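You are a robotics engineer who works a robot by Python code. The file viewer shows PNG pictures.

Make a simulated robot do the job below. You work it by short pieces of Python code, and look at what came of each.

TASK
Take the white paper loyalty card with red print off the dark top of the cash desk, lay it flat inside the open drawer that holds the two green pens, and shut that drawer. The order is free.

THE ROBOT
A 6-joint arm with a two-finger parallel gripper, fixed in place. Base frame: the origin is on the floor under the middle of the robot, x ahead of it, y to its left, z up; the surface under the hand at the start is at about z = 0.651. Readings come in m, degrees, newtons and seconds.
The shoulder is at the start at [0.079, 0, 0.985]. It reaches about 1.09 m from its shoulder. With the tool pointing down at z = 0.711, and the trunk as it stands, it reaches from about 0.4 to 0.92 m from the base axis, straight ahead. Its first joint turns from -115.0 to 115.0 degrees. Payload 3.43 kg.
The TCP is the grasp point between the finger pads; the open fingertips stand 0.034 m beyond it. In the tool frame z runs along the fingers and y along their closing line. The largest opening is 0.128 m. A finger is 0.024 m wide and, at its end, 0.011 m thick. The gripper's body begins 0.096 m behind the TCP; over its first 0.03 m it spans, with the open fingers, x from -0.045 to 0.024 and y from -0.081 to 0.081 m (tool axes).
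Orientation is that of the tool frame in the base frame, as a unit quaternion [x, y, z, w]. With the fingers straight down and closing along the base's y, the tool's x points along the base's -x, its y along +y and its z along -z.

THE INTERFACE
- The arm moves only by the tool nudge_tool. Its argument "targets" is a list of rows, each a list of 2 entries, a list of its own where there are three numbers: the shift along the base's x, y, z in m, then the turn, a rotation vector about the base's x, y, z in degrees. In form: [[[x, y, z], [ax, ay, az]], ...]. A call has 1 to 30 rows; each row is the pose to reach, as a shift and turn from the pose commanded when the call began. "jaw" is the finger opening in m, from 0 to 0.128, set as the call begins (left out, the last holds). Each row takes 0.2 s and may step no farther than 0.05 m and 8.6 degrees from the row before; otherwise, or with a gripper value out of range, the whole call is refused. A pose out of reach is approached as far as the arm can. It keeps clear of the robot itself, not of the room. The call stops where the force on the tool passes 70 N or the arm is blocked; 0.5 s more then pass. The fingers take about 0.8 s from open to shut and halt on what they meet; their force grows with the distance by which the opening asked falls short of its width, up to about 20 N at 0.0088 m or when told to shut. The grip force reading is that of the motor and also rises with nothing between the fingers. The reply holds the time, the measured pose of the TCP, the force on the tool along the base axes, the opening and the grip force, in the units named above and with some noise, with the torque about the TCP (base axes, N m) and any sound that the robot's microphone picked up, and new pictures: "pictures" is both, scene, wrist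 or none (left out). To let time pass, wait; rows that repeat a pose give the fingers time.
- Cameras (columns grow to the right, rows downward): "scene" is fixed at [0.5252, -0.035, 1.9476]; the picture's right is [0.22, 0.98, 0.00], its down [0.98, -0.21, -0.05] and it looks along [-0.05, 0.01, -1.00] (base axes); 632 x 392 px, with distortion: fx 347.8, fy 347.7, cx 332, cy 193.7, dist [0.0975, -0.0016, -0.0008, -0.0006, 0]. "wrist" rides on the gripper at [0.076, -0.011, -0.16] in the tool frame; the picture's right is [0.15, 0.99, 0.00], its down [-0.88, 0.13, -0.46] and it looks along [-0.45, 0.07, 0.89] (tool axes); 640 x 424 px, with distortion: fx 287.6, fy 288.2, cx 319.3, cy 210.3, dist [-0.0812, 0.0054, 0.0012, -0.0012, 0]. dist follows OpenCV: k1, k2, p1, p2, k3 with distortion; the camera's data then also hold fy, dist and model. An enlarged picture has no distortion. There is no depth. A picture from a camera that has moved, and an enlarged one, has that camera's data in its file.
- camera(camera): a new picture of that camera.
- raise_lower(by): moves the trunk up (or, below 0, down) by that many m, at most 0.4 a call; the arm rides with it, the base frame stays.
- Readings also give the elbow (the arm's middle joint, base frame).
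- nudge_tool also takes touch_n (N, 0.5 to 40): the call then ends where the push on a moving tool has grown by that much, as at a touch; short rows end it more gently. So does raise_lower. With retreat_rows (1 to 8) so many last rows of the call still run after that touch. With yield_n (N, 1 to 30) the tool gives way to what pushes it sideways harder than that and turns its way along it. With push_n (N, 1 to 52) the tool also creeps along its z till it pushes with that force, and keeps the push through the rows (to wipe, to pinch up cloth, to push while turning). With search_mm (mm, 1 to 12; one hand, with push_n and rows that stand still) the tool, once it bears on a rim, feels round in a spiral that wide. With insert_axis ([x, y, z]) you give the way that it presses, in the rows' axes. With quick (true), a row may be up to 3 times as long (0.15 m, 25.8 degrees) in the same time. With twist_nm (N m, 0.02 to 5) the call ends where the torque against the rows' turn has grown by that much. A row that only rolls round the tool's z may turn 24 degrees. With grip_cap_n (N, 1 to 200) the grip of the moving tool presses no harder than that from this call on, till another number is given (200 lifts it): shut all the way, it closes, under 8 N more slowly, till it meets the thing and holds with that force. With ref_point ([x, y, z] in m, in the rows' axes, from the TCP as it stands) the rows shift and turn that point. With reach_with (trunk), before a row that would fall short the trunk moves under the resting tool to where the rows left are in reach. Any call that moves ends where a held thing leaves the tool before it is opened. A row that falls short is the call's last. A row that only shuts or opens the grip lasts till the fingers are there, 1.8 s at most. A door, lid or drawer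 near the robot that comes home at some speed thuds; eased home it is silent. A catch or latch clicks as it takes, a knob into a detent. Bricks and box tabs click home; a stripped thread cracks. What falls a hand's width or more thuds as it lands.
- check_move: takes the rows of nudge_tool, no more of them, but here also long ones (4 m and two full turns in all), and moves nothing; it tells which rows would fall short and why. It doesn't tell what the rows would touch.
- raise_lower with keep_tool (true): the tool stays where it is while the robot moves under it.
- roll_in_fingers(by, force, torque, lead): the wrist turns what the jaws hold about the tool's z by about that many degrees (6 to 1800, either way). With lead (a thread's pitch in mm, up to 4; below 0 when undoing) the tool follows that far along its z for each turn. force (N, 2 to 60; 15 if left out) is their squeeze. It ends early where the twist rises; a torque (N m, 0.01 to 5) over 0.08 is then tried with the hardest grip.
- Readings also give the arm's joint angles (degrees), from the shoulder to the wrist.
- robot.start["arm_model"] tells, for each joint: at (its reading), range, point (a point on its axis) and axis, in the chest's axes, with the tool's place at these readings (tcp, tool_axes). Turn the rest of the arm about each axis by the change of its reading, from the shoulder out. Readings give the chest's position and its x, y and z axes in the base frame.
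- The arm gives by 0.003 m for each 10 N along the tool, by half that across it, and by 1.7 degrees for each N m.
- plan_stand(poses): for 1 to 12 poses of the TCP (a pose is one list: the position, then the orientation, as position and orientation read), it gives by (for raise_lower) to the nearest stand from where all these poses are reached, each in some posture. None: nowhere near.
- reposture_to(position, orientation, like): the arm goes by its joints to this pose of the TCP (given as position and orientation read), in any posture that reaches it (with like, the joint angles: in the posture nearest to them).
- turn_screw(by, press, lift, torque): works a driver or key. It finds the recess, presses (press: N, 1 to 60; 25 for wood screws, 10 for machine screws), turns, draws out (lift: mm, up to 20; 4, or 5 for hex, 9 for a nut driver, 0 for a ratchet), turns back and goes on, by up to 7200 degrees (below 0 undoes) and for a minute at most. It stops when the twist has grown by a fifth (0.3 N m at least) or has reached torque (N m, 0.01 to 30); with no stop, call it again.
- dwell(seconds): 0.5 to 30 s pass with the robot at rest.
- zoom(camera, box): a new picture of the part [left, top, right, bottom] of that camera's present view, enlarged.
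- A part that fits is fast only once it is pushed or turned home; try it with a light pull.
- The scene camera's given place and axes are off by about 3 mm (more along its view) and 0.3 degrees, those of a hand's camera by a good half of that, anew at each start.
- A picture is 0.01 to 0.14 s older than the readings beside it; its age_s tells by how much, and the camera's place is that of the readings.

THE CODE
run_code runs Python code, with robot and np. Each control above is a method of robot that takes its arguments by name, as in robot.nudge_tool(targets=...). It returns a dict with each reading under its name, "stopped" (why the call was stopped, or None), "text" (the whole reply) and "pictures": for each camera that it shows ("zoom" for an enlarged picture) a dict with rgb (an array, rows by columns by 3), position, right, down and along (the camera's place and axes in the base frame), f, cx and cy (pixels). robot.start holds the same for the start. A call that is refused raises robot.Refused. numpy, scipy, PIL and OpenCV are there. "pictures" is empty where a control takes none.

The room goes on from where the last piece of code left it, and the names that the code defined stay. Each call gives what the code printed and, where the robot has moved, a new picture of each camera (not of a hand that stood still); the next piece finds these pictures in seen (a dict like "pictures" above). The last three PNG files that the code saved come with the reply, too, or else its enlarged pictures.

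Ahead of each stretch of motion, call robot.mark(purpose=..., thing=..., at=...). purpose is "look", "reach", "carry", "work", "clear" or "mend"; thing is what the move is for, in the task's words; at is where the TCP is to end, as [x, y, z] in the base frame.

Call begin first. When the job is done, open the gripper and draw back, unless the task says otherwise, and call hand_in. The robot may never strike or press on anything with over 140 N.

Request:
begin()

```text
The code runs in /workdir/runs/start0.
t: 0.0
position: [0.3953, 0.4073, 1.0407]
orientation: [0.0, 1.0, 0.0, 0.0]
wrist_force: [0.2, 0.1, 0.1]
torque: [-0.04, -0.01, -0.01]
opening: 0.1279
grip_force: 0.0
joint angles: [-52.3, 9.0, 0.0, 100.5, 0.0, 70.4, 52.3]
elbow: [0.1429, 0.0846, 1.3948]
trunk travel left (down, up): [-0.5, 0.29]
chest position: [0.0792, -0.0006, 0.9853]
chest axes: [[1.0, 0.0004, 0.0], [-0.0004, 1.0, -0.0001], [0.0, 0.0001, 1.0]]
at 0 s; pictures: scene, wrist
```

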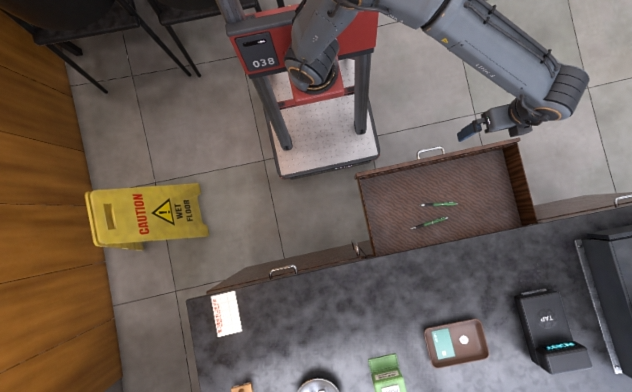

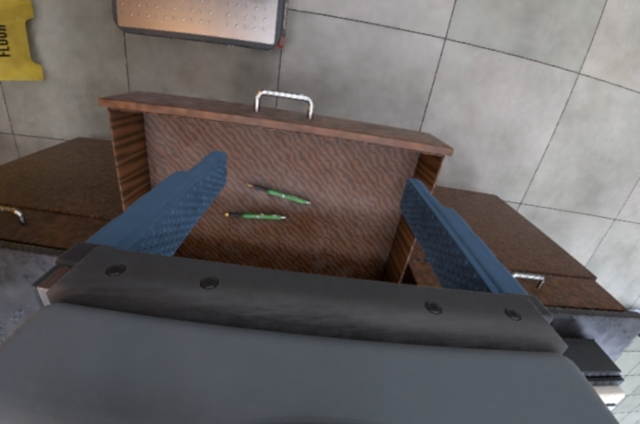

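```python
import numpy as np, json
from PIL import Image
print({k:(v if k not in('pictures',) else None) for k,v in robot.start.items()})
for c,p in robot.start['pictures'].items():
    print(c,{k:v for k,v in p.items() if k!='rgb'})
z1=robot.zoom(camera='scene',box=[175,260,295,360])
z2=robot.zoom(camera='scene',box=[335,120,565,280])
z3=robot.zoom(camera='scene',box=[170,200,450,392])
for z in (z1,z2,z3):
    print({k:v for k,v in z['pictures']['zoom'].items() if k!='rgb'}, z['pictures']['zoom']['rgb'].shape)
```

```text
{'stopped': None, 'text': 't: 0.0\nposition: [0.3953, 0.4073, 1.0407]\norientation: [0.0, 1.0, 0.0, 0.0]\nwrist_force: [0.2, 0.1, 0.1]\ntorque: [-0.04, -0.01, -0.01]\nopening: 0.1279\ngrip_force: 0.0\njoint angles: [-52.3, 9.0, 0.0, 100.5, 0.0, 70.4, 52.3]\nelbow: [0.1429, 0.0846, 1.3948]\ntrunk travel left (down, up): [-0.5, 0.29]\nchest position: [0.0792, -0.0006, 0.9853]\nchest axes: [[1.0, 0.0004, 0.0], [-0.0004, 1.0, -0.0001], [0.0, 0.0001, 1.0]]', 't': 0.0, 'position': [0.3953, 0.4073, 1.0407], 'orientation': [0.0, 1.0, 0.0, 0.0], 'wrist_force': [0.2, 0.1, 0.1], 'torque': [-0.04, -0.01, -0.01], 'opening': 0.1279, 'grip_force': 0.0, 'joint angles': [-52.3, 9.0, 0.0, 100.5, 0.0, 70.4, 52.3], 'elbow': [0.1429, 0.0846, 1.3948], 'trunk travel left (down, up)': [-0.5, 0.29], 'chest position': [0.0792, -0.0006, 0.9853], 'chest axes': [[1.0, 0.0004, 0.0], [-0.0004, 1.0, -0.0001], [0.0, 0.0001, 1.0]], 'pictures': None, 'arm_model': {'at': [-52.32, 9.02, 0.0, 100.54, 0.0, 70.44, 52.3], 'range': [[-112.0, 112.0], [-18.0, 155.0], [0.0, 0.0], [2.0, 147.0], [-164.0, 164.0], [-115.0, 115.0], [-172.0, 172.0]], 'point': [[0.0, -0.0001, -0.0999], [0.0, -0.0001, 0.0001], [0.0121, 0.0155, 0.1245], [0.065, 0.0841, 0.4084], [0.1508, 0.1952, 0.4021], [0.3154, 0.4082,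 0.3066], [0.3154, 0.4082, 0.2366]], 'axis': [[0.0, 0.0001, -1.0], [-0.7914, 0.6113, 0.0], [0.0, 0.0, 0.0], [-0.7914, 0.6113, 0.0], [0.576, 0.7458, -0.3347], [-0.7914, 0.6113, 0.0], [0.0001, 0.0, -1.0]], 'slides': [False, False, False, False, False, False, False], 'tcp': [0.3154, 0.4082, 0.0556], 'tool_axes': [[-1.0, -0.0004, -0.0001], [-0.0004, 1.0, 0.0], [0.0001, 0.0, -1.0]]}}
scene {'position': array([ 0.5252, -0.035 ,  1.9476]), 'right': array([0.2152, 0.9766, 0.    ]), 'down': array([ 0.9753, -0.2149, -0.0516]), 'along': array([-0.0504,  0.0111, -0.9987]), 'f': 347.8, 'cx': 332.0, 'cy': 193.7, 'fy': 347.7, 'dist': array([ 0.0975, -0.0016, -0.0008, -0.0006,  0.    ]), 'model': 'radial', 'age_s': 0.09}
wrist {'position': array([0.3205, 0.3975, 1.2003]), 'right': array([-1.484e-01,  9.889e-01,  1.000e-04]), 'down': array([0.8801, 0.1321, 0.456 ]), 'along': array([ 0.451 ,  0.0678, -0.8899]), 'f': 287.6, 'cx': 319.3, 'cy': 210.3, 'fy': 288.2, 'dist': array([-0.0812,  0.0054,  0.0012, -0.0012,  0.    ]), 'model': 'radial', 'age_s': 0.082}
{'position': array([ 0.5252, -0.035 ,  1.9476]), 'right': array([0.2152, 0.9766, 0.    ]), 'down': array([ 0.9753, -0.2149, -0.0516]), 'along': array([-0.0504,  0.0111, -0.9987]), 'f': 1382.3, 'cx': 692.9, 'cy': -258.0, 'age_s': 0.09} (389, 632, 3)
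{'position': array([ 0.5252, -0.035 ,  1.9476]), 'right': array([0.2152, 0.9766, 0.    ]), 'down': array([ 0.9753, -0.2149, -0.0516]), 'along': array([-0.0504,  0.0111, -0.9987]), 'f': 850.7, 'cx': 38.0, 'cy': 179.4, 'age_s': 0.09} (389, 632, 3)
{'position': array([ 0.5252, -0.035 ,  1.9476]), 'right': array([0.2152, 0.9766, 0.    ]), 'down': array([ 0.9753, -0.2149, -0.0516]), 'along': array([-0.0504,  0.0111, -0.9987]), 'f': 726.1, 'cx': 359.6, 'cy': -13.1, 'age_s': 0.09} (389, 632, 3)
at 0 s; pictures: 002_zoom.png, 003_zoom.png, 004_zoom.png
```

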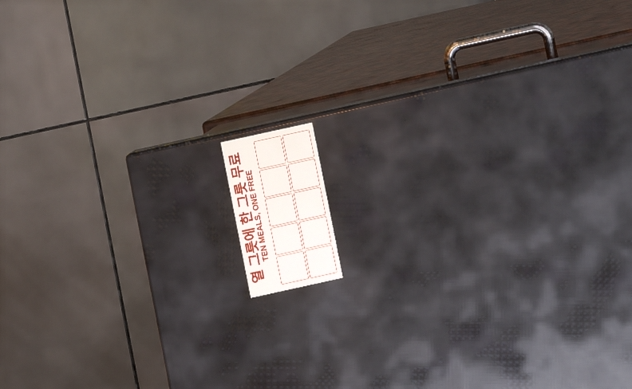

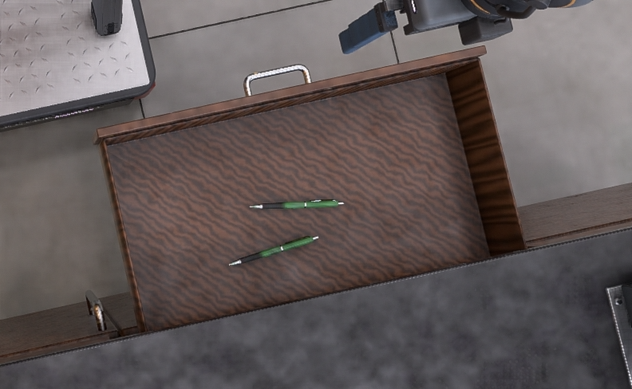

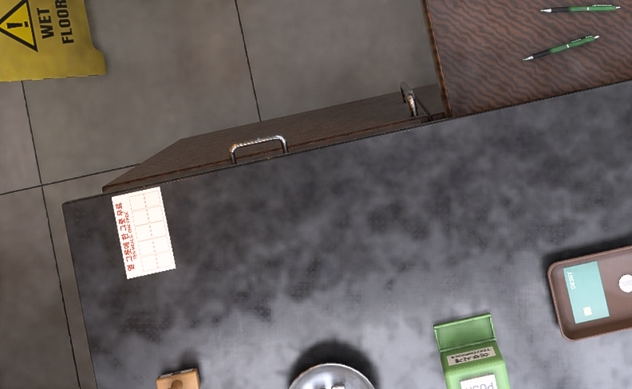

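```python
import cv2
from scipy.spatial.transform import Rotation as R
def ray(p,u,v):
    if 'dist' in p and p.get('dist') is not None:
        K=np.array([[p['f'],0,p['cx']],[0,p.get('fy',p['f']),p['cy']],[0,0,1]])
        x,y=cv2.undistortPointsIter(np.array([[[u,v]]],float),K,np.array(p['dist'],float),None,None,(3,100,1e-9))[0,0]
    else:
        x=(u-p['cx'])/p['f']; y=(v-p['cy'])/p.get('fy',p['f'])
    d=x*np.array(p['right'])+y*np.array(p['down'])+np.array(p['along'])
    return np.array(p['position'],float),d/np.linalg.norm(d)
def onz(p,u,v,z):
    o,d=ray(p,u,v); return o+d*(z-o[2])/d[2]
def onpl(p,u,v,ax,val):
    o,d=ray(p,u,v); return o+d*(val-o[ax])/d[ax]
def tri(*obs):
    A=np.zeros((3,3));b=np.zeros(3);rs=[]
    for p,u,v in obs:
        o,d=ray(p,u,v);M=np.eye(3)-np.outer(d,d);A+=M;b+=M@o;rs.append((o,M))
    X=np.linalg.solve(A,b)
    return X,[round(float(np.linalg.norm(M@(X-o))),4) for o,M in rs]
def proj(p,X):
    d=np.array(X)-np.array(p['position'])
    c=np.array([d@p['right'],d@p['down'],d@p['along']])
    K=np.array([[p['f'],0,p['cx']],[0,p.get('fy',p['f']),p['cy']],[0,0,1]])
    dist=np.array(p['dist'],float) if p.get('dist') is not None else np.zeros(5)
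    return cv2.projectPoints(c[None],np.zeros(3),np.zeros(3),K,dist)[0].ravel()
np.set_printoptions(precision=4,suppress=True)
Z1,Z2,Z3=[z['pictures']['zoom'] for z in (z1,z2,z3)]
w1=robot.zoom(camera='wrist',box=[80,60,340,232])['pictures']['zoom']
w2=robot.zoom(camera='wrist',box=[380,120,640,330])['pictures']['zoom']
w3=robot.zoom(camera='wrist',box=[0,120,200,320])['pictures']['zoom']
```

```text
at 0 s; pictures: 005_zoom.png, 006_zoom.png, 007_zoom.png
```

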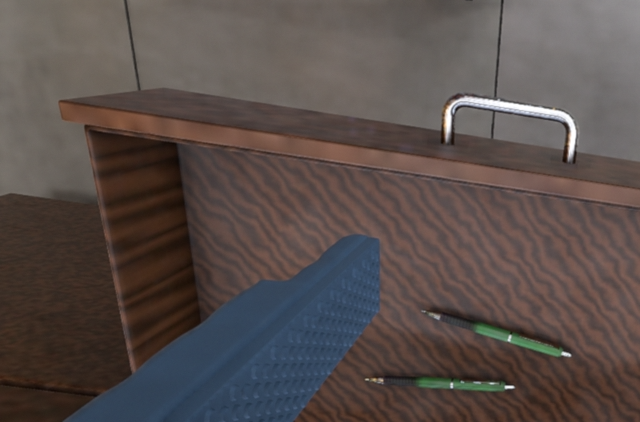

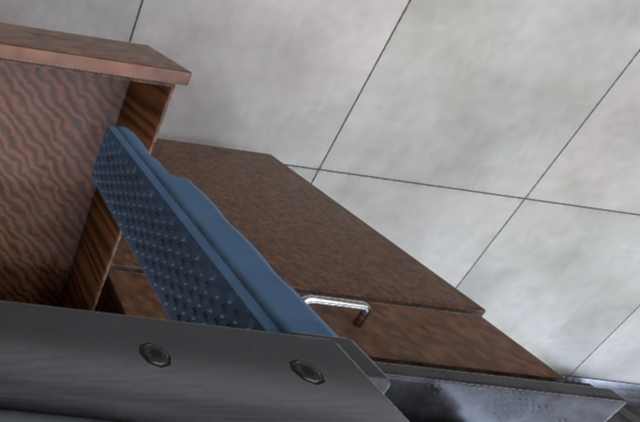

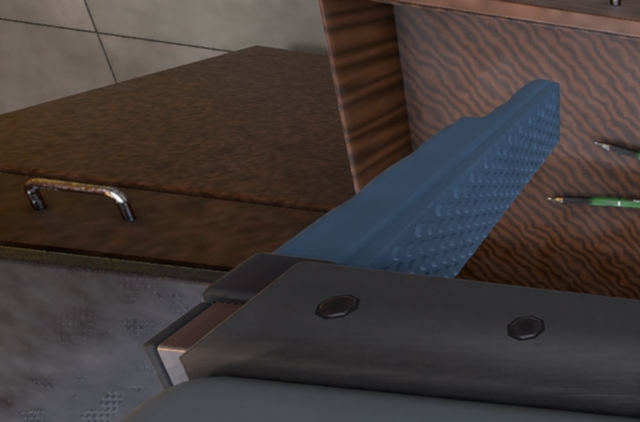

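```python
print('front top outer L',tri((Z2,97,129),(w1,59,101)))
print('front top inner L',tri((Z2,98,139),(w1,62,120)))
print('front top outer R',tri((Z2,484,46),(w2,191,72)))
print('front top inner R',tri((Z2,486,54),(w2,188,85)))
print('pen1 tip',tri((Z2,249,207),(w1,421,311)))
print('pen1 end',tri((Z2,344,203),(w1,571,355)))
print('pen2 tip',tri((Z2,229,265),(w1,365,380)))
print('pen2 end',tri((Z2,318,238),(w1,514,387)))
print('handle L corner',tri((Z2,248,78),(w1,453,101)))
print('handle R corner',tri((Z2,304,67),(w1,569,117)))
print('floor corner L',tri((Z2,108,146),(w1,178,144)))
print('left handle corners',tri((Z3,234,148),(w3,33,184)),tri((Z3,283,138),(w3,117,192)))
print('left handle corners',tri((Z1,452,47),(w3,33,184)),tri((Z1,546,29),(w3,117,192)))
for z in (0.85,0.9,0.95):
    print(z,'edge scene',onz(Z1,130,154,z),onz(Z1,632,46,z),onz(Z2,0,366,z),onz(Z2,632,226,z))
    print('  edge wrist',onz(w3,0,250,z),onz(w3,220,278,z),onz(w2,400,370,z),onz(w2,620,398,z))
s4=robot.zoom(camera='scene',box=[195,280,255,345])['pictures']['zoom']
s5=robot.zoom(camera='scene',box=[325,215,405,280])['pictures']['zoom']
s6=robot.zoom(camera='scene',box=[480,120,632,250])['pictures']['zoom']
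```

```text
front top outer L (array([0.4094, 0.0729, 0.7583]), [0.0047, 0.0047])
front top inner L (array([0.4223, 0.071 , 0.756 ]), [0.0057, 0.0057])
front top outer R (array([0.4124, 0.6515, 0.7178]), [0.0042, 0.0042])
front top inner R (array([0.4247, 0.6517, 0.7191]), [0.0033, 0.0033])
pen1 tip (array([0.5661, 0.2809, 0.6498]), [0.0053, 0.0053])
pen1 end (array([0.592 , 0.4236, 0.6455]), [0.0062, 0.0062])
pen2 tip (array([0.6451, 0.2306, 0.6512]), [0.0056, 0.0056])
pen2 end (array([0.6354, 0.3731, 0.6441]), [0.0061, 0.0061])
handle L corner (array([0.3785, 0.3099, 0.707 ]), [0.0054, 0.0054])
handle R corner (array([0.3786, 0.3934, 0.704 ]), [0.0073, 0.0073])
floor corner L (array([0.4369, 0.0934, 0.6763]), [0.0024, 0.0024])
left handle corners (array([ 0.6803, -0.2916,  0.6969]), [0.0049, 0.0049]) (array([ 0.6798, -0.2077,  0.6962]), [0.0071, 0.0071])
left handle corners (array([ 0.6795, -0.2924,  0.6966]), [0.0038, 0.0038]) (array([ 0.6796, -0.2083,  0.6959]), [0.0066, 0.0066])
0.85 edge scene [ 0.6904 -0.5228  0.85  ] [ 0.6932 -0.1211  0.85  ] [ 0.6925 -0.1216  0.85  ] [0.6932 0.7116 0.85  ]
  edge wrist [ 0.6335 -0.1344  0.85  ] [0.6363 0.0278 0.85  ] [0.636  0.8857 0.85  ] [0.6396 1.1265 0.85  ]
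0.9 edge scene [ 0.6829 -0.5005  0.9   ] [ 0.6856 -0.1171  0.9   ] [ 0.6848 -0.1176  0.9   ] [0.6855 0.6776 0.9   ]
  edge wrist [ 0.5889 -0.0584  0.9   ] [0.5912 0.0806 0.9   ] [0.591  0.8161 0.9   ] [0.594  1.0224 0.9   ]
0.95 edge scene [ 0.6754 -0.4783  0.95  ] [ 0.6779 -0.1132  0.95  ] [ 0.6772 -0.1137  0.95  ] [0.6779 0.6436 0.95  ]
  edge wrist [0.5442 0.0175 0.95  ] [0.5461 0.1334 0.95  ] [0.546  0.7464 0.95  ] [0.5485 0.9184 0.95  ]
at 0 s; pictures: 008_zoom.png, 009_zoom.png, 010_zoom.png
```

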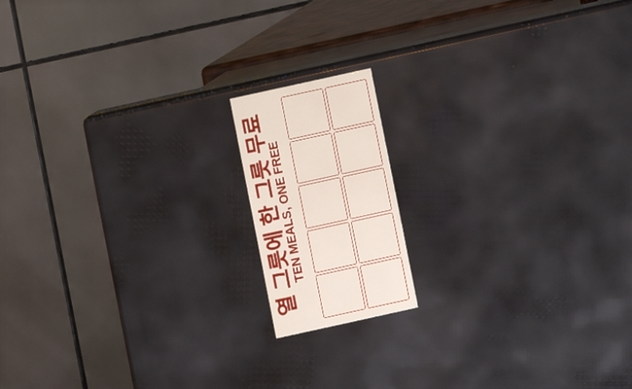

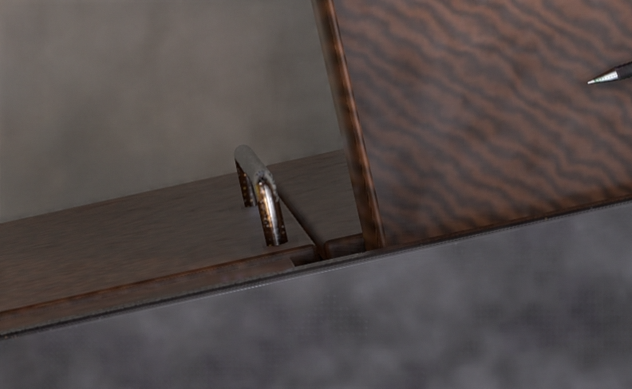

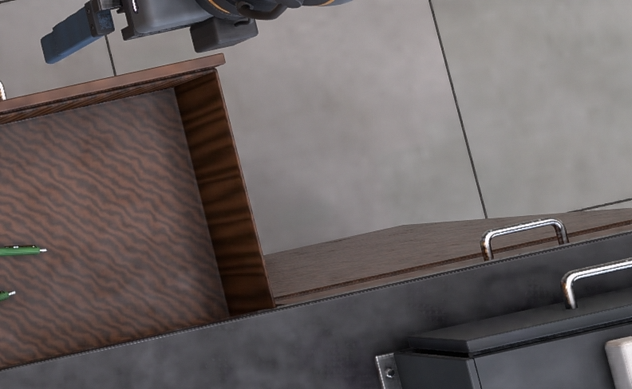

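```python
S4,S5,S6=s4,s5,s6
for z in (0.77,0.78,0.79):
    C=np.array([onz(S4,u,v,z) for u,v in [(230,99),(371,68),(417,307),(276,338)]])
    print(z,C.tolist().__repr__()[:0],C.round(4), np.linalg.norm(C-np.roll(C,1,0),axis=1))
    print(' edge',onz(S4,88,119,z),onz(S4,230,91,z),onz(S4,371,61,z))
print('sign',onz(robot.start['pictures']['scene'],88,192,0.6),onz(robot.start['pictures']['scene'],200,183,0.0))
am=robot.start['arm_model']
CH=np.array(robot.start['chest position'])
def fk(q,ch=None,pts=False):
    ch=CH if ch is None else ch
    Rm=np.eye(3);t=np.zeros(3);P=[]
    for i in range(7):
        a=np.array(am['axis'][i]);p=np.array(am['point'][i])
        P.append(Rm@p+t+ch)
        if np.linalg.norm(a)<.5: continue
        r=R.from_rotvec(a/np.linalg.norm(a)*np.radians(q[i]-am['at'][i])).as_matrix()
        t=Rm@(p-r@p)+t;Rm=Rm@r
    pos=Rm@np.array(am['tcp'])+t+ch; ori=Rm@np.array(am['tool_axes']).T
    return (pos,ori,P) if pts else (pos,ori)
from scipy.optimize import least_squares
idx=[0,1,3,4,5,6]
def ik(pos,ori,q0,ch=None):
    def f(x):
        q=np.zeros(7);q[idx]=x;p,o=fk(q,ch)
        return np.r_[(p-pos)*100,R.from_matrix(o@ori.T).as_rotvec()*30]
    s=least_squares(f,np.array(q0)[idx]);q=np.zeros(7);q[idx]=s.x
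    return q,s.cost
def ori(pitch,yaw=0,side=1):
    th=np.radians(pitch);z=np.array([np.cos(th),0,-np.sin(th)]);x=np.array([0,side,0.]);y=np.cross(z,x)
    return R.from_euler('z',yaw,degrees=True).as_matrix()@np.c_[x,y,z]
from scipy.spatial.transform import Slerp
def simul(keys,q0,n=12):
    q=np.array(q0,float);p0,o0=fk(q)
    for name,p1,o1 in keys:
        sl=Slerp([0,1],R.from_matrix([o0,o1]));Q=[]
        for s in np.linspace(0,1,n+1)[1:]:
            q,c=ik(p0+(np.array(p1)-p0)*s,sl(s).as_matrix(),q);Q.append(q)
        Q=np.array(Q)
        print(name,q.round(0),'min',Q.min(0).round(0),'max',Q.max(0).round(0),'maxstep',np.abs(np.diff(Q,axis=0)).max().round(1),round(c,4))
        p0,o0=np.array(p1),o1
    return q
for side in (1,-1):
    print('side',side)
    simul([('drag',[0.695,-0.44,0.755],ori(40,0,side)),('pinch',[0.66,-0.44,0.78],ori(0,0,side)),('lift',[0.62,-0.40,0.88],ori(0,5,side)),('over',[0.53,0.44,0.86],ori(45,90,side)),('place',[0.53,0.44,0.69],ori(45,90,side))],robot.start['joint angles'])
```

```text
0.77  [[ 0.7097 -0.4819  0.77  ]
 [ 0.7099 -0.4035  0.77  ]
 [ 0.8406 -0.4049  0.77  ]
 [ 0.8403 -0.4829  0.77  ]] [0.1306 0.0784 0.1307 0.078 ]
 edge [ 0.7036 -0.5596  0.77  ] [ 0.7055 -0.4811  0.77  ] [ 0.7062 -0.4028  0.77  ]
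0.78  [[ 0.7081 -0.4781  0.78  ]
 [ 0.7083 -0.4004  0.78  ]
 [ 0.8379 -0.4018  0.78  ]
 [ 0.8376 -0.4791  0.78  ]] [0.1295 0.0777 0.1296 0.0773]
 edge [ 0.7021 -0.5551  0.78  ] [ 0.7039 -0.4773  0.78  ] [ 0.7047 -0.3996  0.78  ]
0.79  [[ 0.7066 -0.4743  0.79  ]
 [ 0.7068 -0.3973  0.79  ]
 [ 0.8353 -0.3986  0.79  ]
 [ 0.835  -0.4753  0.79  ]] [0.1284 0.0771 0.1285 0.0766]
 edge [ 0.7006 -0.5507  0.79  ] [ 0.7024 -0.4735  0.79  ] [ 0.7031 -0.3965  0.79  ]
sign [ 0.2565 -0.9038  0.6   ] [ 0.2119 -0.7143  0.    ]
side 1
drag [ 46.  48.   0.  98.  97.  34. -43.] min [-45.  -6.   0.  98.  -0.  23. -48.] max [ 46.  48.   0. 136.  97.  61.  52.] maxstep 21.2 0.0
pinch [ 53.  59.   0. 103. 126.  79. -75.] min [ 47.  48.   0.  99. 103.  37. -75.] max [ 53.  59.   0. 104. 126.  79. -49.] maxstep 5.0 0.0
lift [ 55.  44.   0. 115. 118.  80. -71.] min [ 53.  44.   0. 104. 118.  79. -75.] max [ 55.  58.   0. 115. 125.  80. -71.] maxstep 1.2 0.0
over [-30.  27.   0. 114.  75.  39. -32.] min [-30.  19.   0. 114.  75.  39. -84.] max [ 53.  41.   0. 141. 113.  79. -32.] maxstep 14.2 0.0
place [-30.  46.   0. 112.  97.  38. -60.] min [-30.  29.   0. 112.  77.  38. -60.] max [-30.  46.   0. 115.  97.  39. -34.] maxstep 2.5 0.0
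side -1
drag [ 46.  48.   0.  98. -83. -34. -43.] min [-47.  -2.   0.  98. -83. -34. -60.] max [ 46.  48.   0. 137.  -5.  66.  42.] maxstep 47.5 0.0
pinch [ 53.  59.   0. 103. -54. -79. -75.] min [ 47.  48.   0.  99. -77. -79. -75.] max [ 53.  59.   0. 104. -54. -37. -49.] maxstep 5.0 0.0
lift [ 55.  44.   0. 115. -62. -80. -72.] min [ 53.  44.   0. 104. -62. -80. -75.] max [ 55.  58.   0. 115. -55. -79. -72.] maxstep 1.2 0.0
over [ -30.   27.    0.  114. -105.  -39.  -32.] min [ -30.   19.    0.  114. -105.  -79.  -84.] max [ 53.  41.   0. 141. -67. -39. -32.] maxstep 14.2 0.0
place [-30.  46.   0. 112. -83. -38. -60.] min [ -30.   29.    0.  112. -103.  -39.  -60.] max [-30.  46.   0. 115. -83. -38. -34.] maxstep 2.5 0.0
at 0 s; pictures: none, as the robot has not moved
```

```python
from scipy.interpolate import CubicSpline, PchipInterpolator
cmd={'p':np.array(robot.start['position'],float),'o':R.from_quat(robot.start['orientation']).as_matrix(),'q':robot.start['joint angles']}
def plan(keys,step=0.045,ang=7.5,ease=True,nmin=2):
    P=[cmd['p']]+[np.array(k[0],float) for k in keys]; O=[cmd['o']]+[k[1] for k in keys]
    rv=np.array([R.from_matrix(o@O[0].T).as_rotvec(degrees=True) for o in O])
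    d=[max(np.linalg.norm(P[i+1]-P[i])/step,np.degrees(R.from_matrix(O[i+1]@O[i].T).magnitude())/ang,1e-3) for i in range(len(keys))]
    s=np.r_[0,np.cumsum(d)]
    f=PchipInterpolator(s,np.c_[np.array(P)-P[0],rv])
    ss=np.linspace(0,s[-1],600);F=f(ss);Rr=R.from_rotvec(F[:,3:],degrees=True)
    dl=np.maximum(np.linalg.norm(np.diff(F[:,:3],axis=0),axis=1)/step,np.degrees((Rr[1:]*Rr[:-1].inv()).magnitude())/ang)
    L=np.r_[0,np.cumsum(dl)]
    n=max(nmin,int(np.ceil(L[-1])))
    while True:
        w=np.ones(n)
        if ease and n>=4: w[0]=.4;w[1]=.8;w[-1]=.35;w[-2]=.7
        if L[-1]/w.sum()<=1: break
        n+=1
    F=f(np.interp(np.cumsum(w)/w.sum()*L[-1],L,ss))
    return [[r[:3].round(5).tolist(),r[3:].round(3).tolist()] for r in F]
def poses(rows):
    return [(cmd['p']+np.array(r[0]),R.from_rotvec(r[1],degrees=True).as_matrix()@cmd['o']) for r in rows]
def joints(rows):
    q=cmd['q'];Q=[]
    for p,o in poses(rows):
        q,c=ik(p,o,q);Q.append(q)
    Q=np.array(Q);print(len(rows),'rows; end',Q[-1].round(0),'min',Q.min(0).round(0),'max',Q.max(0).round(0),'step',np.abs(np.diff(Q,axis=0)).max(0).round(0))
def go(rows,**kw):
    end=poses(rows)[-1]
    r=robot.nudge_tool(targets=rows,**kw)
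    print(r['text'])
    if r['stopped'] is None: cmd['p'],cmd['o']=end
    else: cmd['p']=np.array(r['position']);cmd['o']=end[1]
    cmd['q']=r['joint angles'];cmd['r']=r
    return r
hover=np.array([0.66,-0.44,0.83])
sl=Slerp([0,1],R.from_matrix([cmd['o'],ori(45)]))
rows=plan([([0.59,0.02,0.98],sl(0.47).as_matrix()),(hover,ori(45))])
joints(rows)
c=robot.check_move(targets=rows);print(c['text'])
```

```text
23 rows; end [ 47.  37.   0. 101.  78.  32. -23.] min [-50.  -1.   0. 101.  -0.  30. -23.] max [ 47.  37.   0. 122.  78.  69.  52.] step [6. 4. 0. 3. 7. 3. 6.]
every row is in reach
at 0 s; pictures: scene, wrist
```

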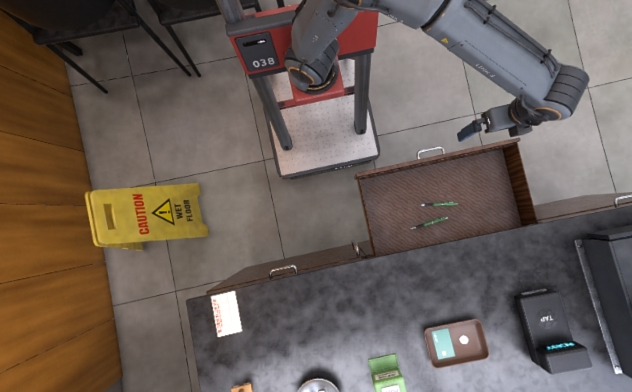

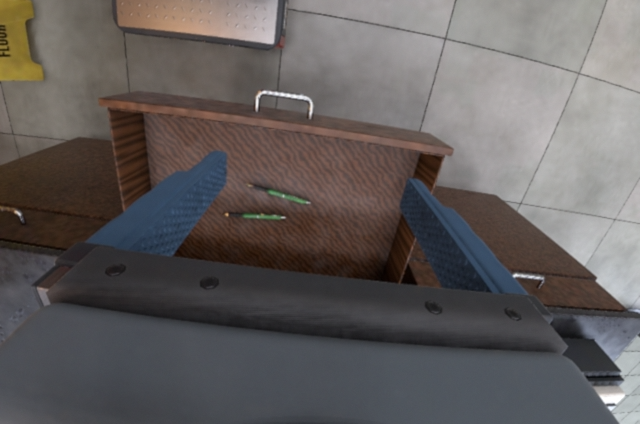

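```python
robot.mark(purpose='reach',thing='white paper loyalty card',at=[0.699,-0.44,0.759])
r=go(rows,jaw=0.128)
```

```text
t: 5.1
position: [0.6603, -0.4399, 0.831]
orientation: [0.653, 0.655, 0.27, 0.27]
wrist_force: [0.1, -0.6, 1.0]
torque: [-0.01, 0.02, 0.0]
opening: 0.1279
grip_force: 0.2
joint angles: [47.5, 37.2, 0.0, 100.9, 77.2, 32.2, -22.8]
elbow: [0.2724, -0.2124, 1.2921]
joints allow a turn about the tool's z of: [190.0, -150.0]
trunk travel left (down, up): [-0.5, 0.29]
chest position: [0.0793, -0.0008, 0.9853]
chest axes: [[1.0, 0.0, -0.0001], [0.0, 1.0, 0.0001], [0.0001, -0.0001, 1.0]]
at 5 s; pictures: scene, wrist
```

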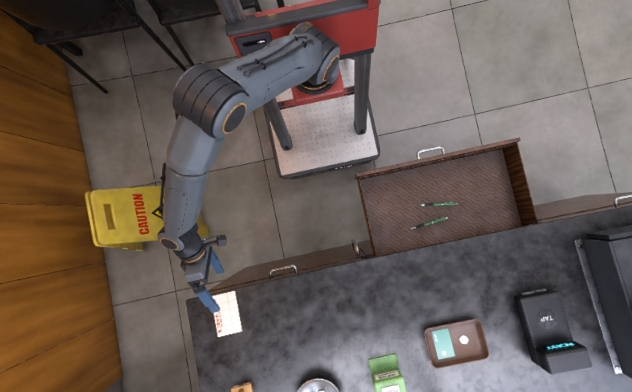

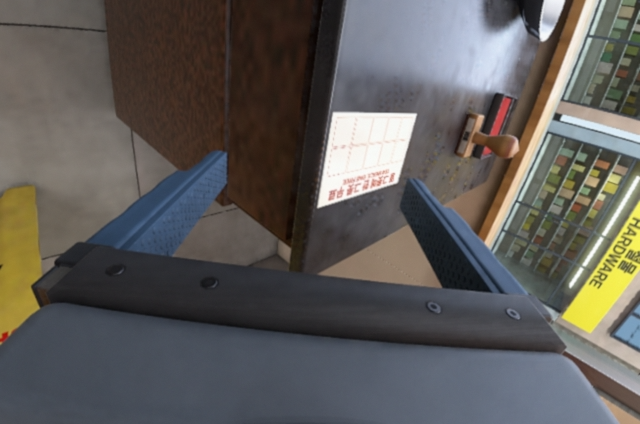

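```python
W2=seen['wrist'];SC2=seen['scene']
w4=robot.zoom(camera='wrist',box=[270,95,460,225])['pictures']['zoom']
s7=robot.zoom(camera='scene',box=[150,225,290,345])['pictures']['zoom']
w5=robot.zoom(camera='wrist',box=[170,100,440,280])['pictures']['zoom']
print({k:v for k,v in w4.items() if k!='rgb'})
```

```text
{'position': array([ 0.5397, -0.3634,  0.9369]), 'right': array([0.7008, 0.148 , 0.6979]), 'down': array([-0.2274, -0.8809,  0.415 ]), 'along': array([ 0.6762, -0.4494, -0.5837]), 'f': 903.4, 'cx': 169.0, 'cy': 375.5, 'age_s': 0.086}
at 5 s; pictures: 015_zoom.png, 016_zoom.png, 017_zoom.png
```

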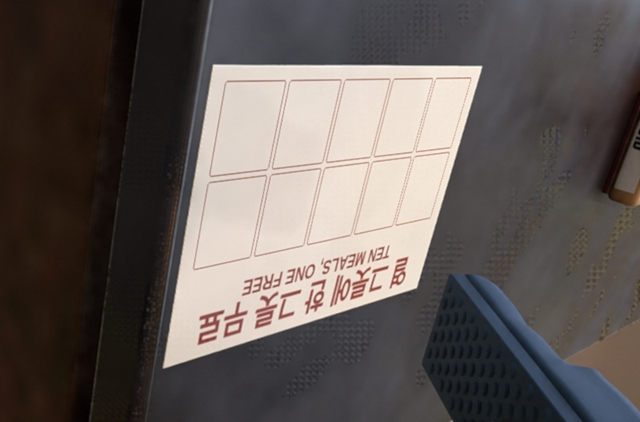

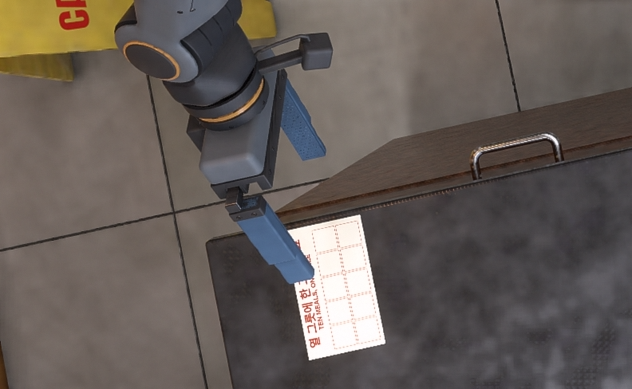

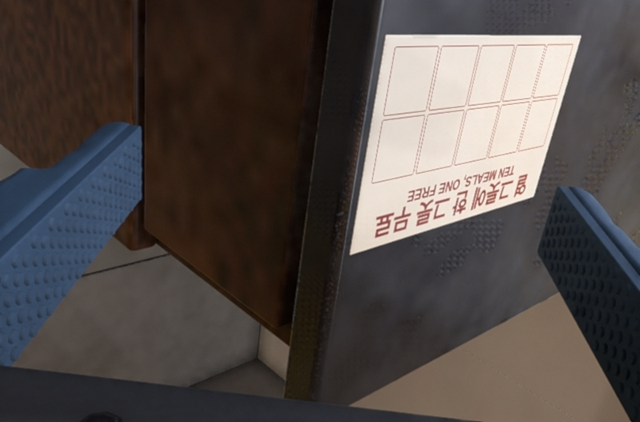

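```python
sc=[(230,99),(371,68),(417,307),(276,338)]
wc=[(163,368),(213,65),(482,66),(416,288)]
for a,b in zip(sc,wc): print(tri((S4,*a),(w4,*b)))
for z in (0.765,0.77,0.775,0.78,0.785):
    C=np.array([onz(w4,u,v,z) for u,v in wc]);print(z,C.mean(0),C[:,0],C[:,1],np.linalg.norm(C-np.roll(C,1,0),axis=1),'edge',onz(w4,205,40,z)[0],onz(w4,149,400,z)[0])
p=np.array(r['position']);o=R.from_quat(r['orientation']).as_matrix()
for sy in (1,-1):
  for sx in (1,-1):
    X=p+o@np.array([sx*0.012,sy*0.064,0.034]);print(sy,sx,X,proj(w5,X),proj(s7,X))
print('cam',proj(s7,w4['position']))
```

```text
(array([ 0.7067, -0.4738,  0.7902]), [0.0005, 0.0005])
(array([ 0.7062, -0.3947,  0.7915]), [0.002, 0.002])
(array([ 0.8335, -0.3943,  0.7951]), [0.0026, 0.0026])
(array([ 0.8341, -0.4721,  0.794 ]), [0.0016, 0.0016])
0.765 [ 0.8143 -0.4449  0.765 ] [0.7353 0.7355 0.8937 0.8929] [-0.4921 -0.398  -0.3976 -0.4918] [0.1576 0.0941 0.1582 0.0942] edge 0.7306219357538151 0.7310803140086704
0.77 [ 0.8064 -0.4425  0.77  ] [0.7296 0.7298 0.8834 0.8826] [-0.4884 -0.397  -0.3966 -0.4881] [0.153  0.0913 0.1536 0.0915] edge 0.7250686508278752 0.7255136963818911
0.775 [ 0.7984 -0.4402  0.775 ] [0.7239 0.7241 0.8731 0.8723] [-0.4846 -0.396  -0.3956 -0.4844] [0.1484 0.0886 0.149  0.0888] edge 0.7195153659019352 0.7199470787551119
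0.78 [ 0.7904 -0.4378  0.78  ] [0.7182 0.7184 0.8628 0.8621] [-0.4809 -0.395  -0.3946 -0.4806] [0.1438 0.0859 0.1444 0.086 ] edge 0.7139620809759952 0.7143804611283326
0.785 [ 0.7824 -0.4354  0.785 ] [0.7126 0.7127 0.8525 0.8518] [-0.4771 -0.394  -0.3936 -0.4769] [0.1392 0.0831 0.1398 0.0833] edge 0.7084087960500554 0.7088138435015533
1 1 [ 0.7296 -0.4277  0.852 ] [557.8092 191.0984] [315.3195 260.6984]
1 -1 [ 0.7297 -0.4517  0.8521] [537.1904 258.1115] [290.3152 266.3446]
-1 1 [ 0.6389 -0.428   0.7617] [148.4625 133.5206] [325.0429 149.6774]
-1 -1 [ 0.639  -0.452   0.7618] [148.1675 206.2296] [302.0591 154.84  ]
cam [313.6081  55.2585]
at 5 s; pictures: none, as the robot has not moved
```

```python
o45=ori(45)
def tcp_for_tip(tip,o,w,sy=1): return np.array(tip)-o@np.array([0,sy*w/2,0.034])
pre=tcp_for_tip([0.766,-0.433,0.804],o45,0.128);print(pre)
robot.mark(purpose='reach',thing='white paper loyalty card',at=(pre-[0,0,0.011]).round(4).tolist())
r=go(plan([(pre,o45)],step=0.02))
rows=[[[0,0,-0.0012*i],[0,0,0]] for i in range(1,19)]
r=go(rows,touch_n=2.5)
```

```text
[ 0.6967 -0.433   0.7828]
t: 6.6
position: [0.6964, -0.4319, 0.7816]
orientation: [0.653, 0.654, 0.27, 0.27]
wrist_force: [-0.2, -0.3, 0.3]
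torque: [0.01, -0.01, 0.02]
opening: 0.1279
grip_force: 0.1
joint angles: [44.5, 43.6, 0.0, 97.4, 83.6, 29.8, -27.6]
elbow: [0.3061, -0.2237, 1.2601]
joints allow a turn about the tool's z of: [200.0, -140.0]
trunk travel left (down, up): [-0.5, 0.29]
chest position: [0.0793, -0.0008, 0.9854]
chest axes: [[1.0, 0.0, 0.0], [0.0, 1.0, 0.0001], [0.0, -0.0001, 1.0]]
t: 8.2
position: [0.6964, -0.4321, 0.7791]
orientation: [0.652, 0.654, 0.27, 0.271]
wrist_force: [-0.6, -0.6, 0.9]
torque: [0.0, -0.05, -0.01]
opening: 0.1279
grip_force: 0.0
joint angles: [44.4, 44.0, 0.0, 97.2, 84.3, 29.8, -28.3]
elbow: [0.3091, -0.2223, 1.2579]
joints allow a turn about the tool's z of: [200.0, -140.0]
trunk travel left (down, up): [-0.5, 0.29]
chest position: [0.0792, -0.0008, 0.9853]
chest axes: [[1.0, 0.0, 0.0], [0.0, 1.0, 0.0001], [0.0, -0.0001, 1.0]]
stopped in row 5: the force on the tool changed by as much as was asked; the commanded pose now lies on the row's line, as far along as the tool got
at 8 s; pictures: scene, wrist
```

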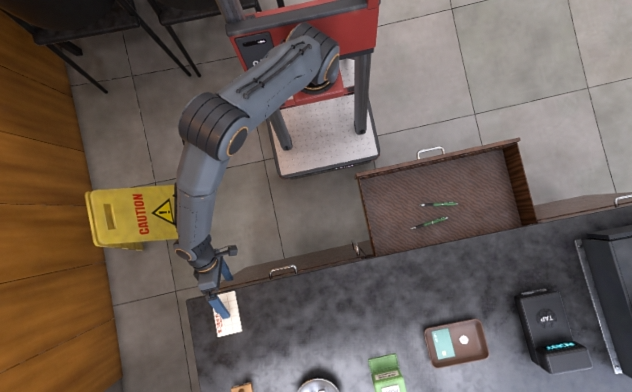

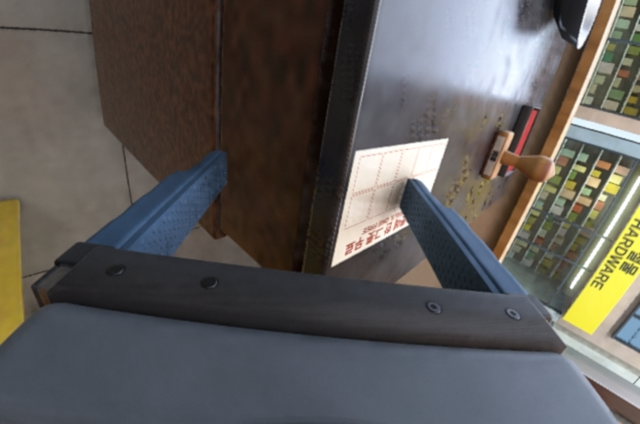

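```python
w6=robot.zoom(camera='wrist',box=[280,130,490,270])['pictures']['zoom']
s8=robot.zoom(camera='scene',box=[175,270,275,345])['pictures']['zoom']
p=np.array(r['position']);o=R.from_quat(r['orientation']).as_matrix()
for sx in (1,-1):
    X=p+o@np.array([sx*0.012,0.064,0.034]);print(X,proj(w6,X),proj(s8,X))
```

```text
[ 0.7657 -0.4199  0.8003] [376.7465 157.3855] [341.1073 217.6213]
[ 0.7657 -0.4439  0.8003] [350.4065 242.8216] [302.8998 226.2498]
at 8 s; pictures: 021_zoom.png, 022_zoom.png
```

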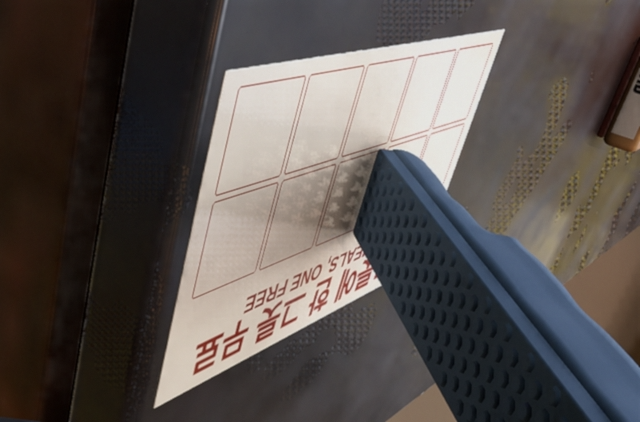

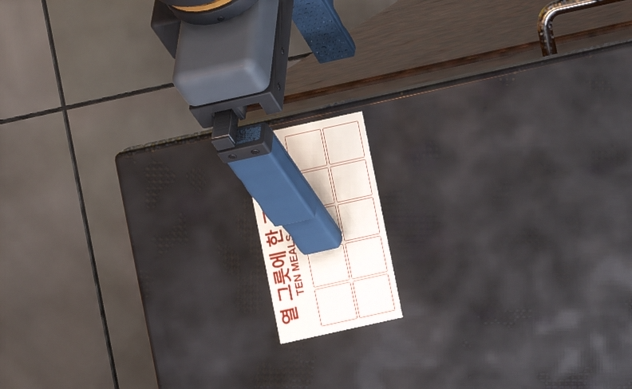

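```python
for a,b in zip([(163,368),(213,65),(482,66)],[(155,408),(226,70),(505,29)]): print(tri((w4,*a),(w6,*b)))
def corr(pic,du,dv):
    q=dict(pic);q['cx']=pic['cx']+du;q['cy']=pic['cy']+dv;return q
for du,dv in ((0,0),(3,-7)):
  for z in (0.795,0.8):
    print(du,dv,z,[onz(corr(w6,du,dv),u,v,z) for u,v in [(155,408),(226,70),(505,29)]],'edge',onz(corr(w6,du,dv),205,100,z)[0])
    print('   w4',[onz(corr(w4,du,dv),u,v,z) for u,v in wc])
print([onz(S4,u,v,0.8) for u,v in sc])
```

```text
(array([ 0.6943, -0.4651,  0.8011]), [0.0001, 0.0001])
(array([ 0.6942, -0.3908,  0.8011]), [0.0001, 0.0001])
(array([ 0.8198, -0.3907,  0.8007]), [0.0003, 0.0003])
0 0 0.795 [array([ 0.703 , -0.4731,  0.795 ]), array([ 0.7026, -0.3935,  0.795 ]), array([ 0.8362, -0.3934,  0.795 ])] edge 0.6980582077295424
   w4 [array([ 0.7012, -0.4696,  0.795 ]), array([ 0.7013, -0.392 ,  0.795 ]), array([ 0.8319, -0.3916,  0.795 ]), array([ 0.8313, -0.4694,  0.795 ])]
0 0 0.8 [array([ 0.6959, -0.4665,  0.8   ]), array([ 0.6956, -0.3914,  0.8   ]), array([ 0.8217, -0.3912,  0.8   ])] edge 0.6912696533508137
   w4 [array([ 0.6955, -0.4659,  0.8   ]), array([ 0.6956, -0.391 ,  0.8   ]), array([ 0.8216, -0.3906,  0.8   ]), array([ 0.821 , -0.4657,  0.8   ])]
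3 -7 0.795 [array([ 0.7024, -0.4749,  0.795 ]), array([ 0.7021, -0.3948,  0.795 ]), array([ 0.8358, -0.3954,  0.795 ])] edge 0.6975800643874998
   w4 [array([ 0.7004, -0.4716,  0.795 ]), array([ 0.7007, -0.3935,  0.795 ]), array([ 0.8313, -0.3938,  0.795 ]), array([ 0.8305, -0.4721,  0.795 ])]
3 -7 0.8 [array([ 0.6954, -0.4682,  0.8   ]), array([ 0.6951, -0.3926,  0.8   ]), array([ 0.8213, -0.3932,  0.8   ])] edge 0.6908181030756254
   w4 [array([ 0.6948, -0.4677,  0.8   ]), array([ 0.695 , -0.3925,  0.8   ]), array([ 0.821 , -0.3928,  0.8   ]), array([ 0.8203, -0.4682,  0.8   ])]
[array([ 0.705 , -0.4705,  0.8   ]), array([ 0.7052, -0.3941,  0.8   ]), array([ 0.8326, -0.3955,  0.8   ]), array([ 0.8323, -0.4715,  0.8   ])]
at 8 s; pictures: none, as the robot has not moved
```

```python
cmd['p']=np.array([0.6967,-0.433,0.7791])
xs=[0,0.002,0.007,0.014,0.022,0.030,0.038,0.045,0.050,0.052]
rows=[[[-x,0,-0.0007],[0,0,0]] for x in xs]
robot.mark(purpose='work',thing='white paper loyalty card',at=[0.6447,-0.433,0.7785])
r=go(rows,push_n=4,insert_axis=[0,0,-1])
```

```text
t: 10.5
position: [0.6449, -0.4328, 0.7788]
orientation: [0.652, 0.654, 0.271, 0.273]
wrist_force: [0.9, 0.6, 2.2]
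torque: [0.02, -0.23, 0.0]
opening: 0.1279
grip_force: 0.0
joint angles: [48.1, 40.8, 0.0, 104.3, 88.3, 31.9, -36.4]
elbow: [0.2827, -0.2266, 1.2771]
joints allow a turn about the tool's z of: [210.0, -130.0]
trunk travel left (down, up): [-0.5, 0.29]
chest position: [0.0792, -0.0007, 0.9853]
chest axes: [[1.0, 0.0, 0.0], [0.0, 1.0, 0.0], [0.0, 0.0, 1.0]]
at 11 s; pictures: scene, wrist
```

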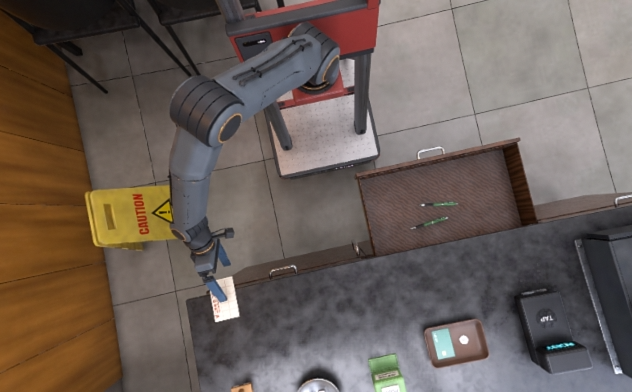

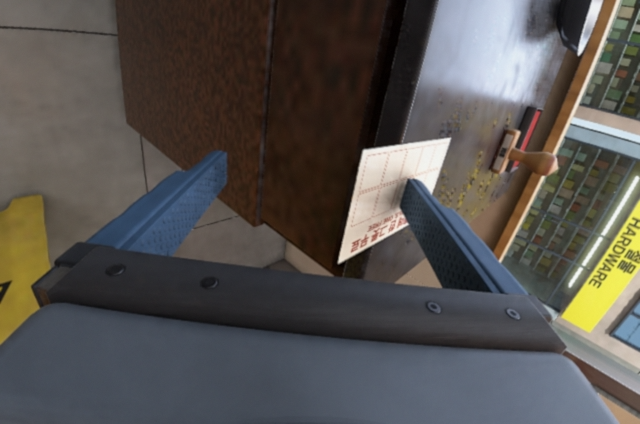

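```python
w7=robot.zoom(camera='wrist',box=[280,130,490,270])['pictures']['zoom']
s9=robot.zoom(camera='scene',box=[175,255,275,330])['pictures']['zoom']
def corners(pic,thr=150):
    g=pic['rgb'].astype(int);m=((g.min(2)>thr)&(g[...,0]>=g[...,2])).astype(np.uint8)
    m=cv2.morphologyEx(m,cv2.MORPH_CLOSE,np.ones((9,9)))
    cs,_=cv2.findContours(m,cv2.RETR_EXTERNAL,cv2.CHAIN_APPROX_NONE);c=max(cs,key=cv2.contourArea)
    h=cv2.convexHull(c);return cv2.approxPolyDP(h,4,True)[:,0]
for u,v in corners(w7): print(u,v,onz(corr(w7,3,-7),u,v,0.8003))
```

```text
512 27 [ 0.7709 -0.3932  0.8003]
451 194 [ 0.7708 -0.4446  0.8003]
380 285 [ 0.7398 -0.4673  0.8003]
173 398 [ 0.6472 -0.4668  0.8003]
247 67 [ 0.647  -0.3928  0.8003]
at 11 s; pictures: 025_zoom.png, 026_zoom.png
```

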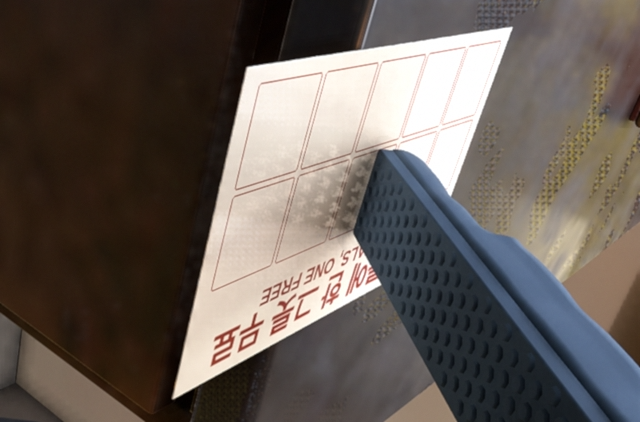

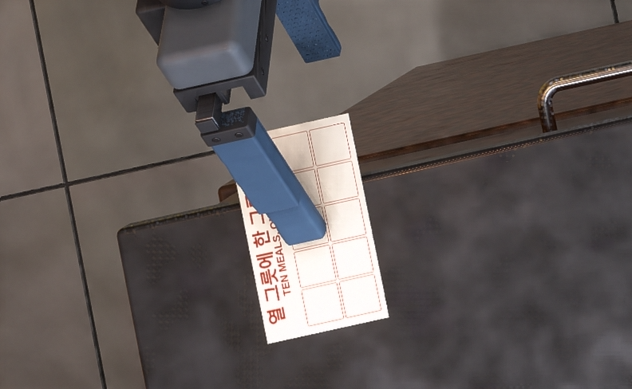

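```python
cmd['p']=np.array([0.6447,-0.433,0.7782])
o0=ori(0);G=np.array([0.647,-0.430,0.802])
rows=plan([(G,o0)]);joints(rows)
robot.mark(purpose='reach',thing='white paper loyalty card',at=G.tolist())
r=go(rows)
```

```text
8 rows; end [ 54.  55.   0. 107. 125.  80. -76.] min [ 49.  41.   0. 105.  93.  34. -76.] max [ 54.  55.   0. 109. 125.  80. -42.] step [ 1.  3.  0.  2.  9.  8. 10.]
t: 12.5
position: [0.6456, -0.4293, 0.8015]
orientation: [0.5, 0.5, 0.499, 0.5]
wrist_force: [0.1, 0.8, -0.7]
torque: [0.03, 0.03, -0.04]
opening: 0.1279
grip_force: 0.1
joint angles: [53.6, 55.2, 0.0, 107.5, 125.2, 79.8, -76.0]
elbow: [0.2994, -0.2987, 1.1913]
joints allow a turn about the tool's z of: [240.0, -90.0]
trunk travel left (down, up): [-0.5, 0.29]
chest position: [0.0792, -0.0007, 0.9854]
chest axes: [[1.0, 0.0, 0.0], [0.0, 1.0, 0.0], [0.0, 0.0, 1.0]]
at 13 s; pictures: scene, wrist
```

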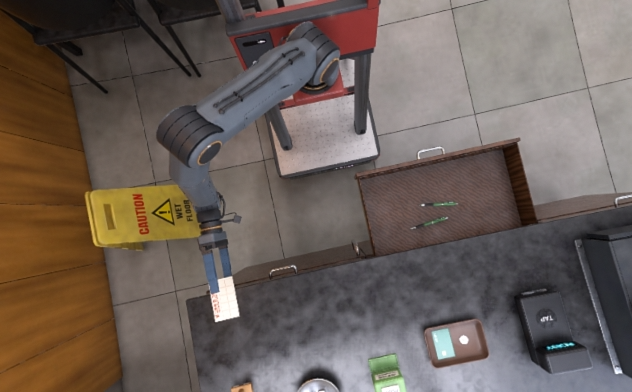

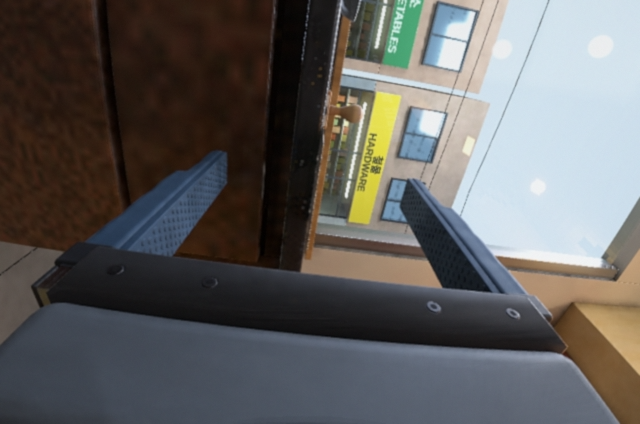

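```python
w8=robot.zoom(camera='wrist',box=[220,110,420,260])['pictures']['zoom']
s10=robot.zoom(camera='scene',box=[175,255,275,330])['pictures']['zoom']
for X in ([0.647,-0.3928,0.8003],[0.647,-0.467,0.8003],[0.771,-0.393,0.8003],[0.6796,-0.4173,0.8015],[0.6796,-0.4173,0.8015+.064],[0.6796,-0.4173,0.8015-.064]): print(X,proj(w8,X))
```

```text
[0.647, -0.3928, 0.8003] [332.488 106.362]
[0.647, -0.467, 0.8003] [285.8874 403.2922]
[0.771, -0.393, 0.8003] [325.8377  12.974 ]
[0.6796, -0.4173, 0.8015] [319.9602 168.5583]
[0.6796, -0.4173, 0.8654999999999999] [564.5515 202.8135]
[0.6796, -0.4173, 0.7375] [ 64.6764 132.8055]
at 13 s; pictures: 029_zoom.png, 030_zoom.png
```

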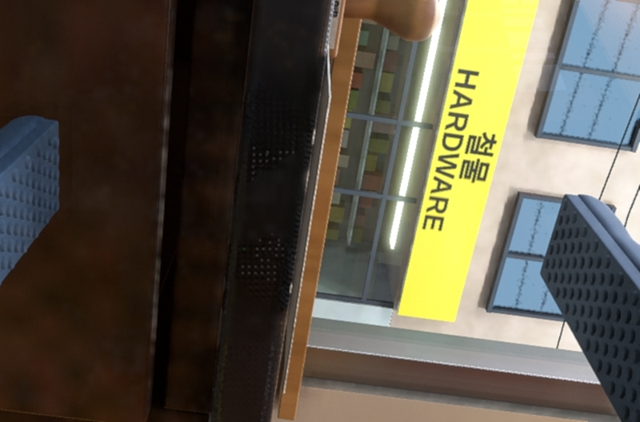

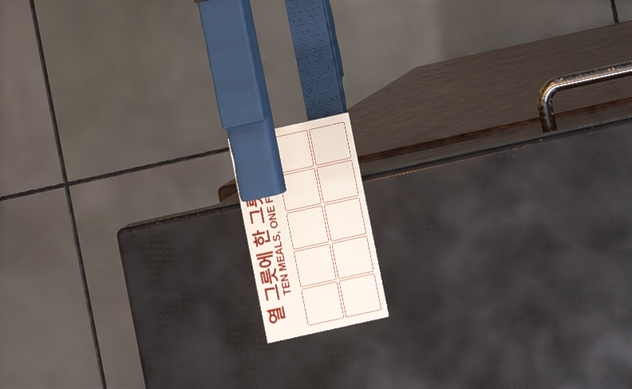

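```python
robot.mark(purpose='reach',thing='white paper loyalty card',at=G.tolist())
r=go([[[0,0,0],[0,0,0]]],jaw=0.0)
w9=robot.zoom(camera='wrist',box=[220,110,420,260])['pictures']['zoom']
s11=robot.zoom(camera='scene',box=[175,255,275,330])['pictures']['zoom']
```

```text
t: 14.3
position: [0.6457, -0.4295, 0.8017]
orientation: [0.501, 0.5, 0.5, 0.5]
wrist_force: [-0.4, 0.2, 0.6]
mean force: [0.03, -0.04, -0.09]
torque: [-0.01, 0.0, 0.01]
opening: 0.0
grip_force: 17.4
joint angles: [53.6, 55.2, 0.0, 107.5, 125.2, 79.8, -75.9]
elbow: [0.2994, -0.2987, 1.1913]
joints allow a turn about the tool's z of: [240.0, -90.0]
trunk travel left (down, up): [-0.5, 0.29]
chest position: [0.0793, -0.0008, 0.9853]
chest axes: [[1.0, 0.0, 0.0], [0.0, 1.0, 0.0001], [0.0, -0.0001, 1.0]]
at 14 s; pictures: scene, wrist, 032_zoom.png, 033_zoom.png
```

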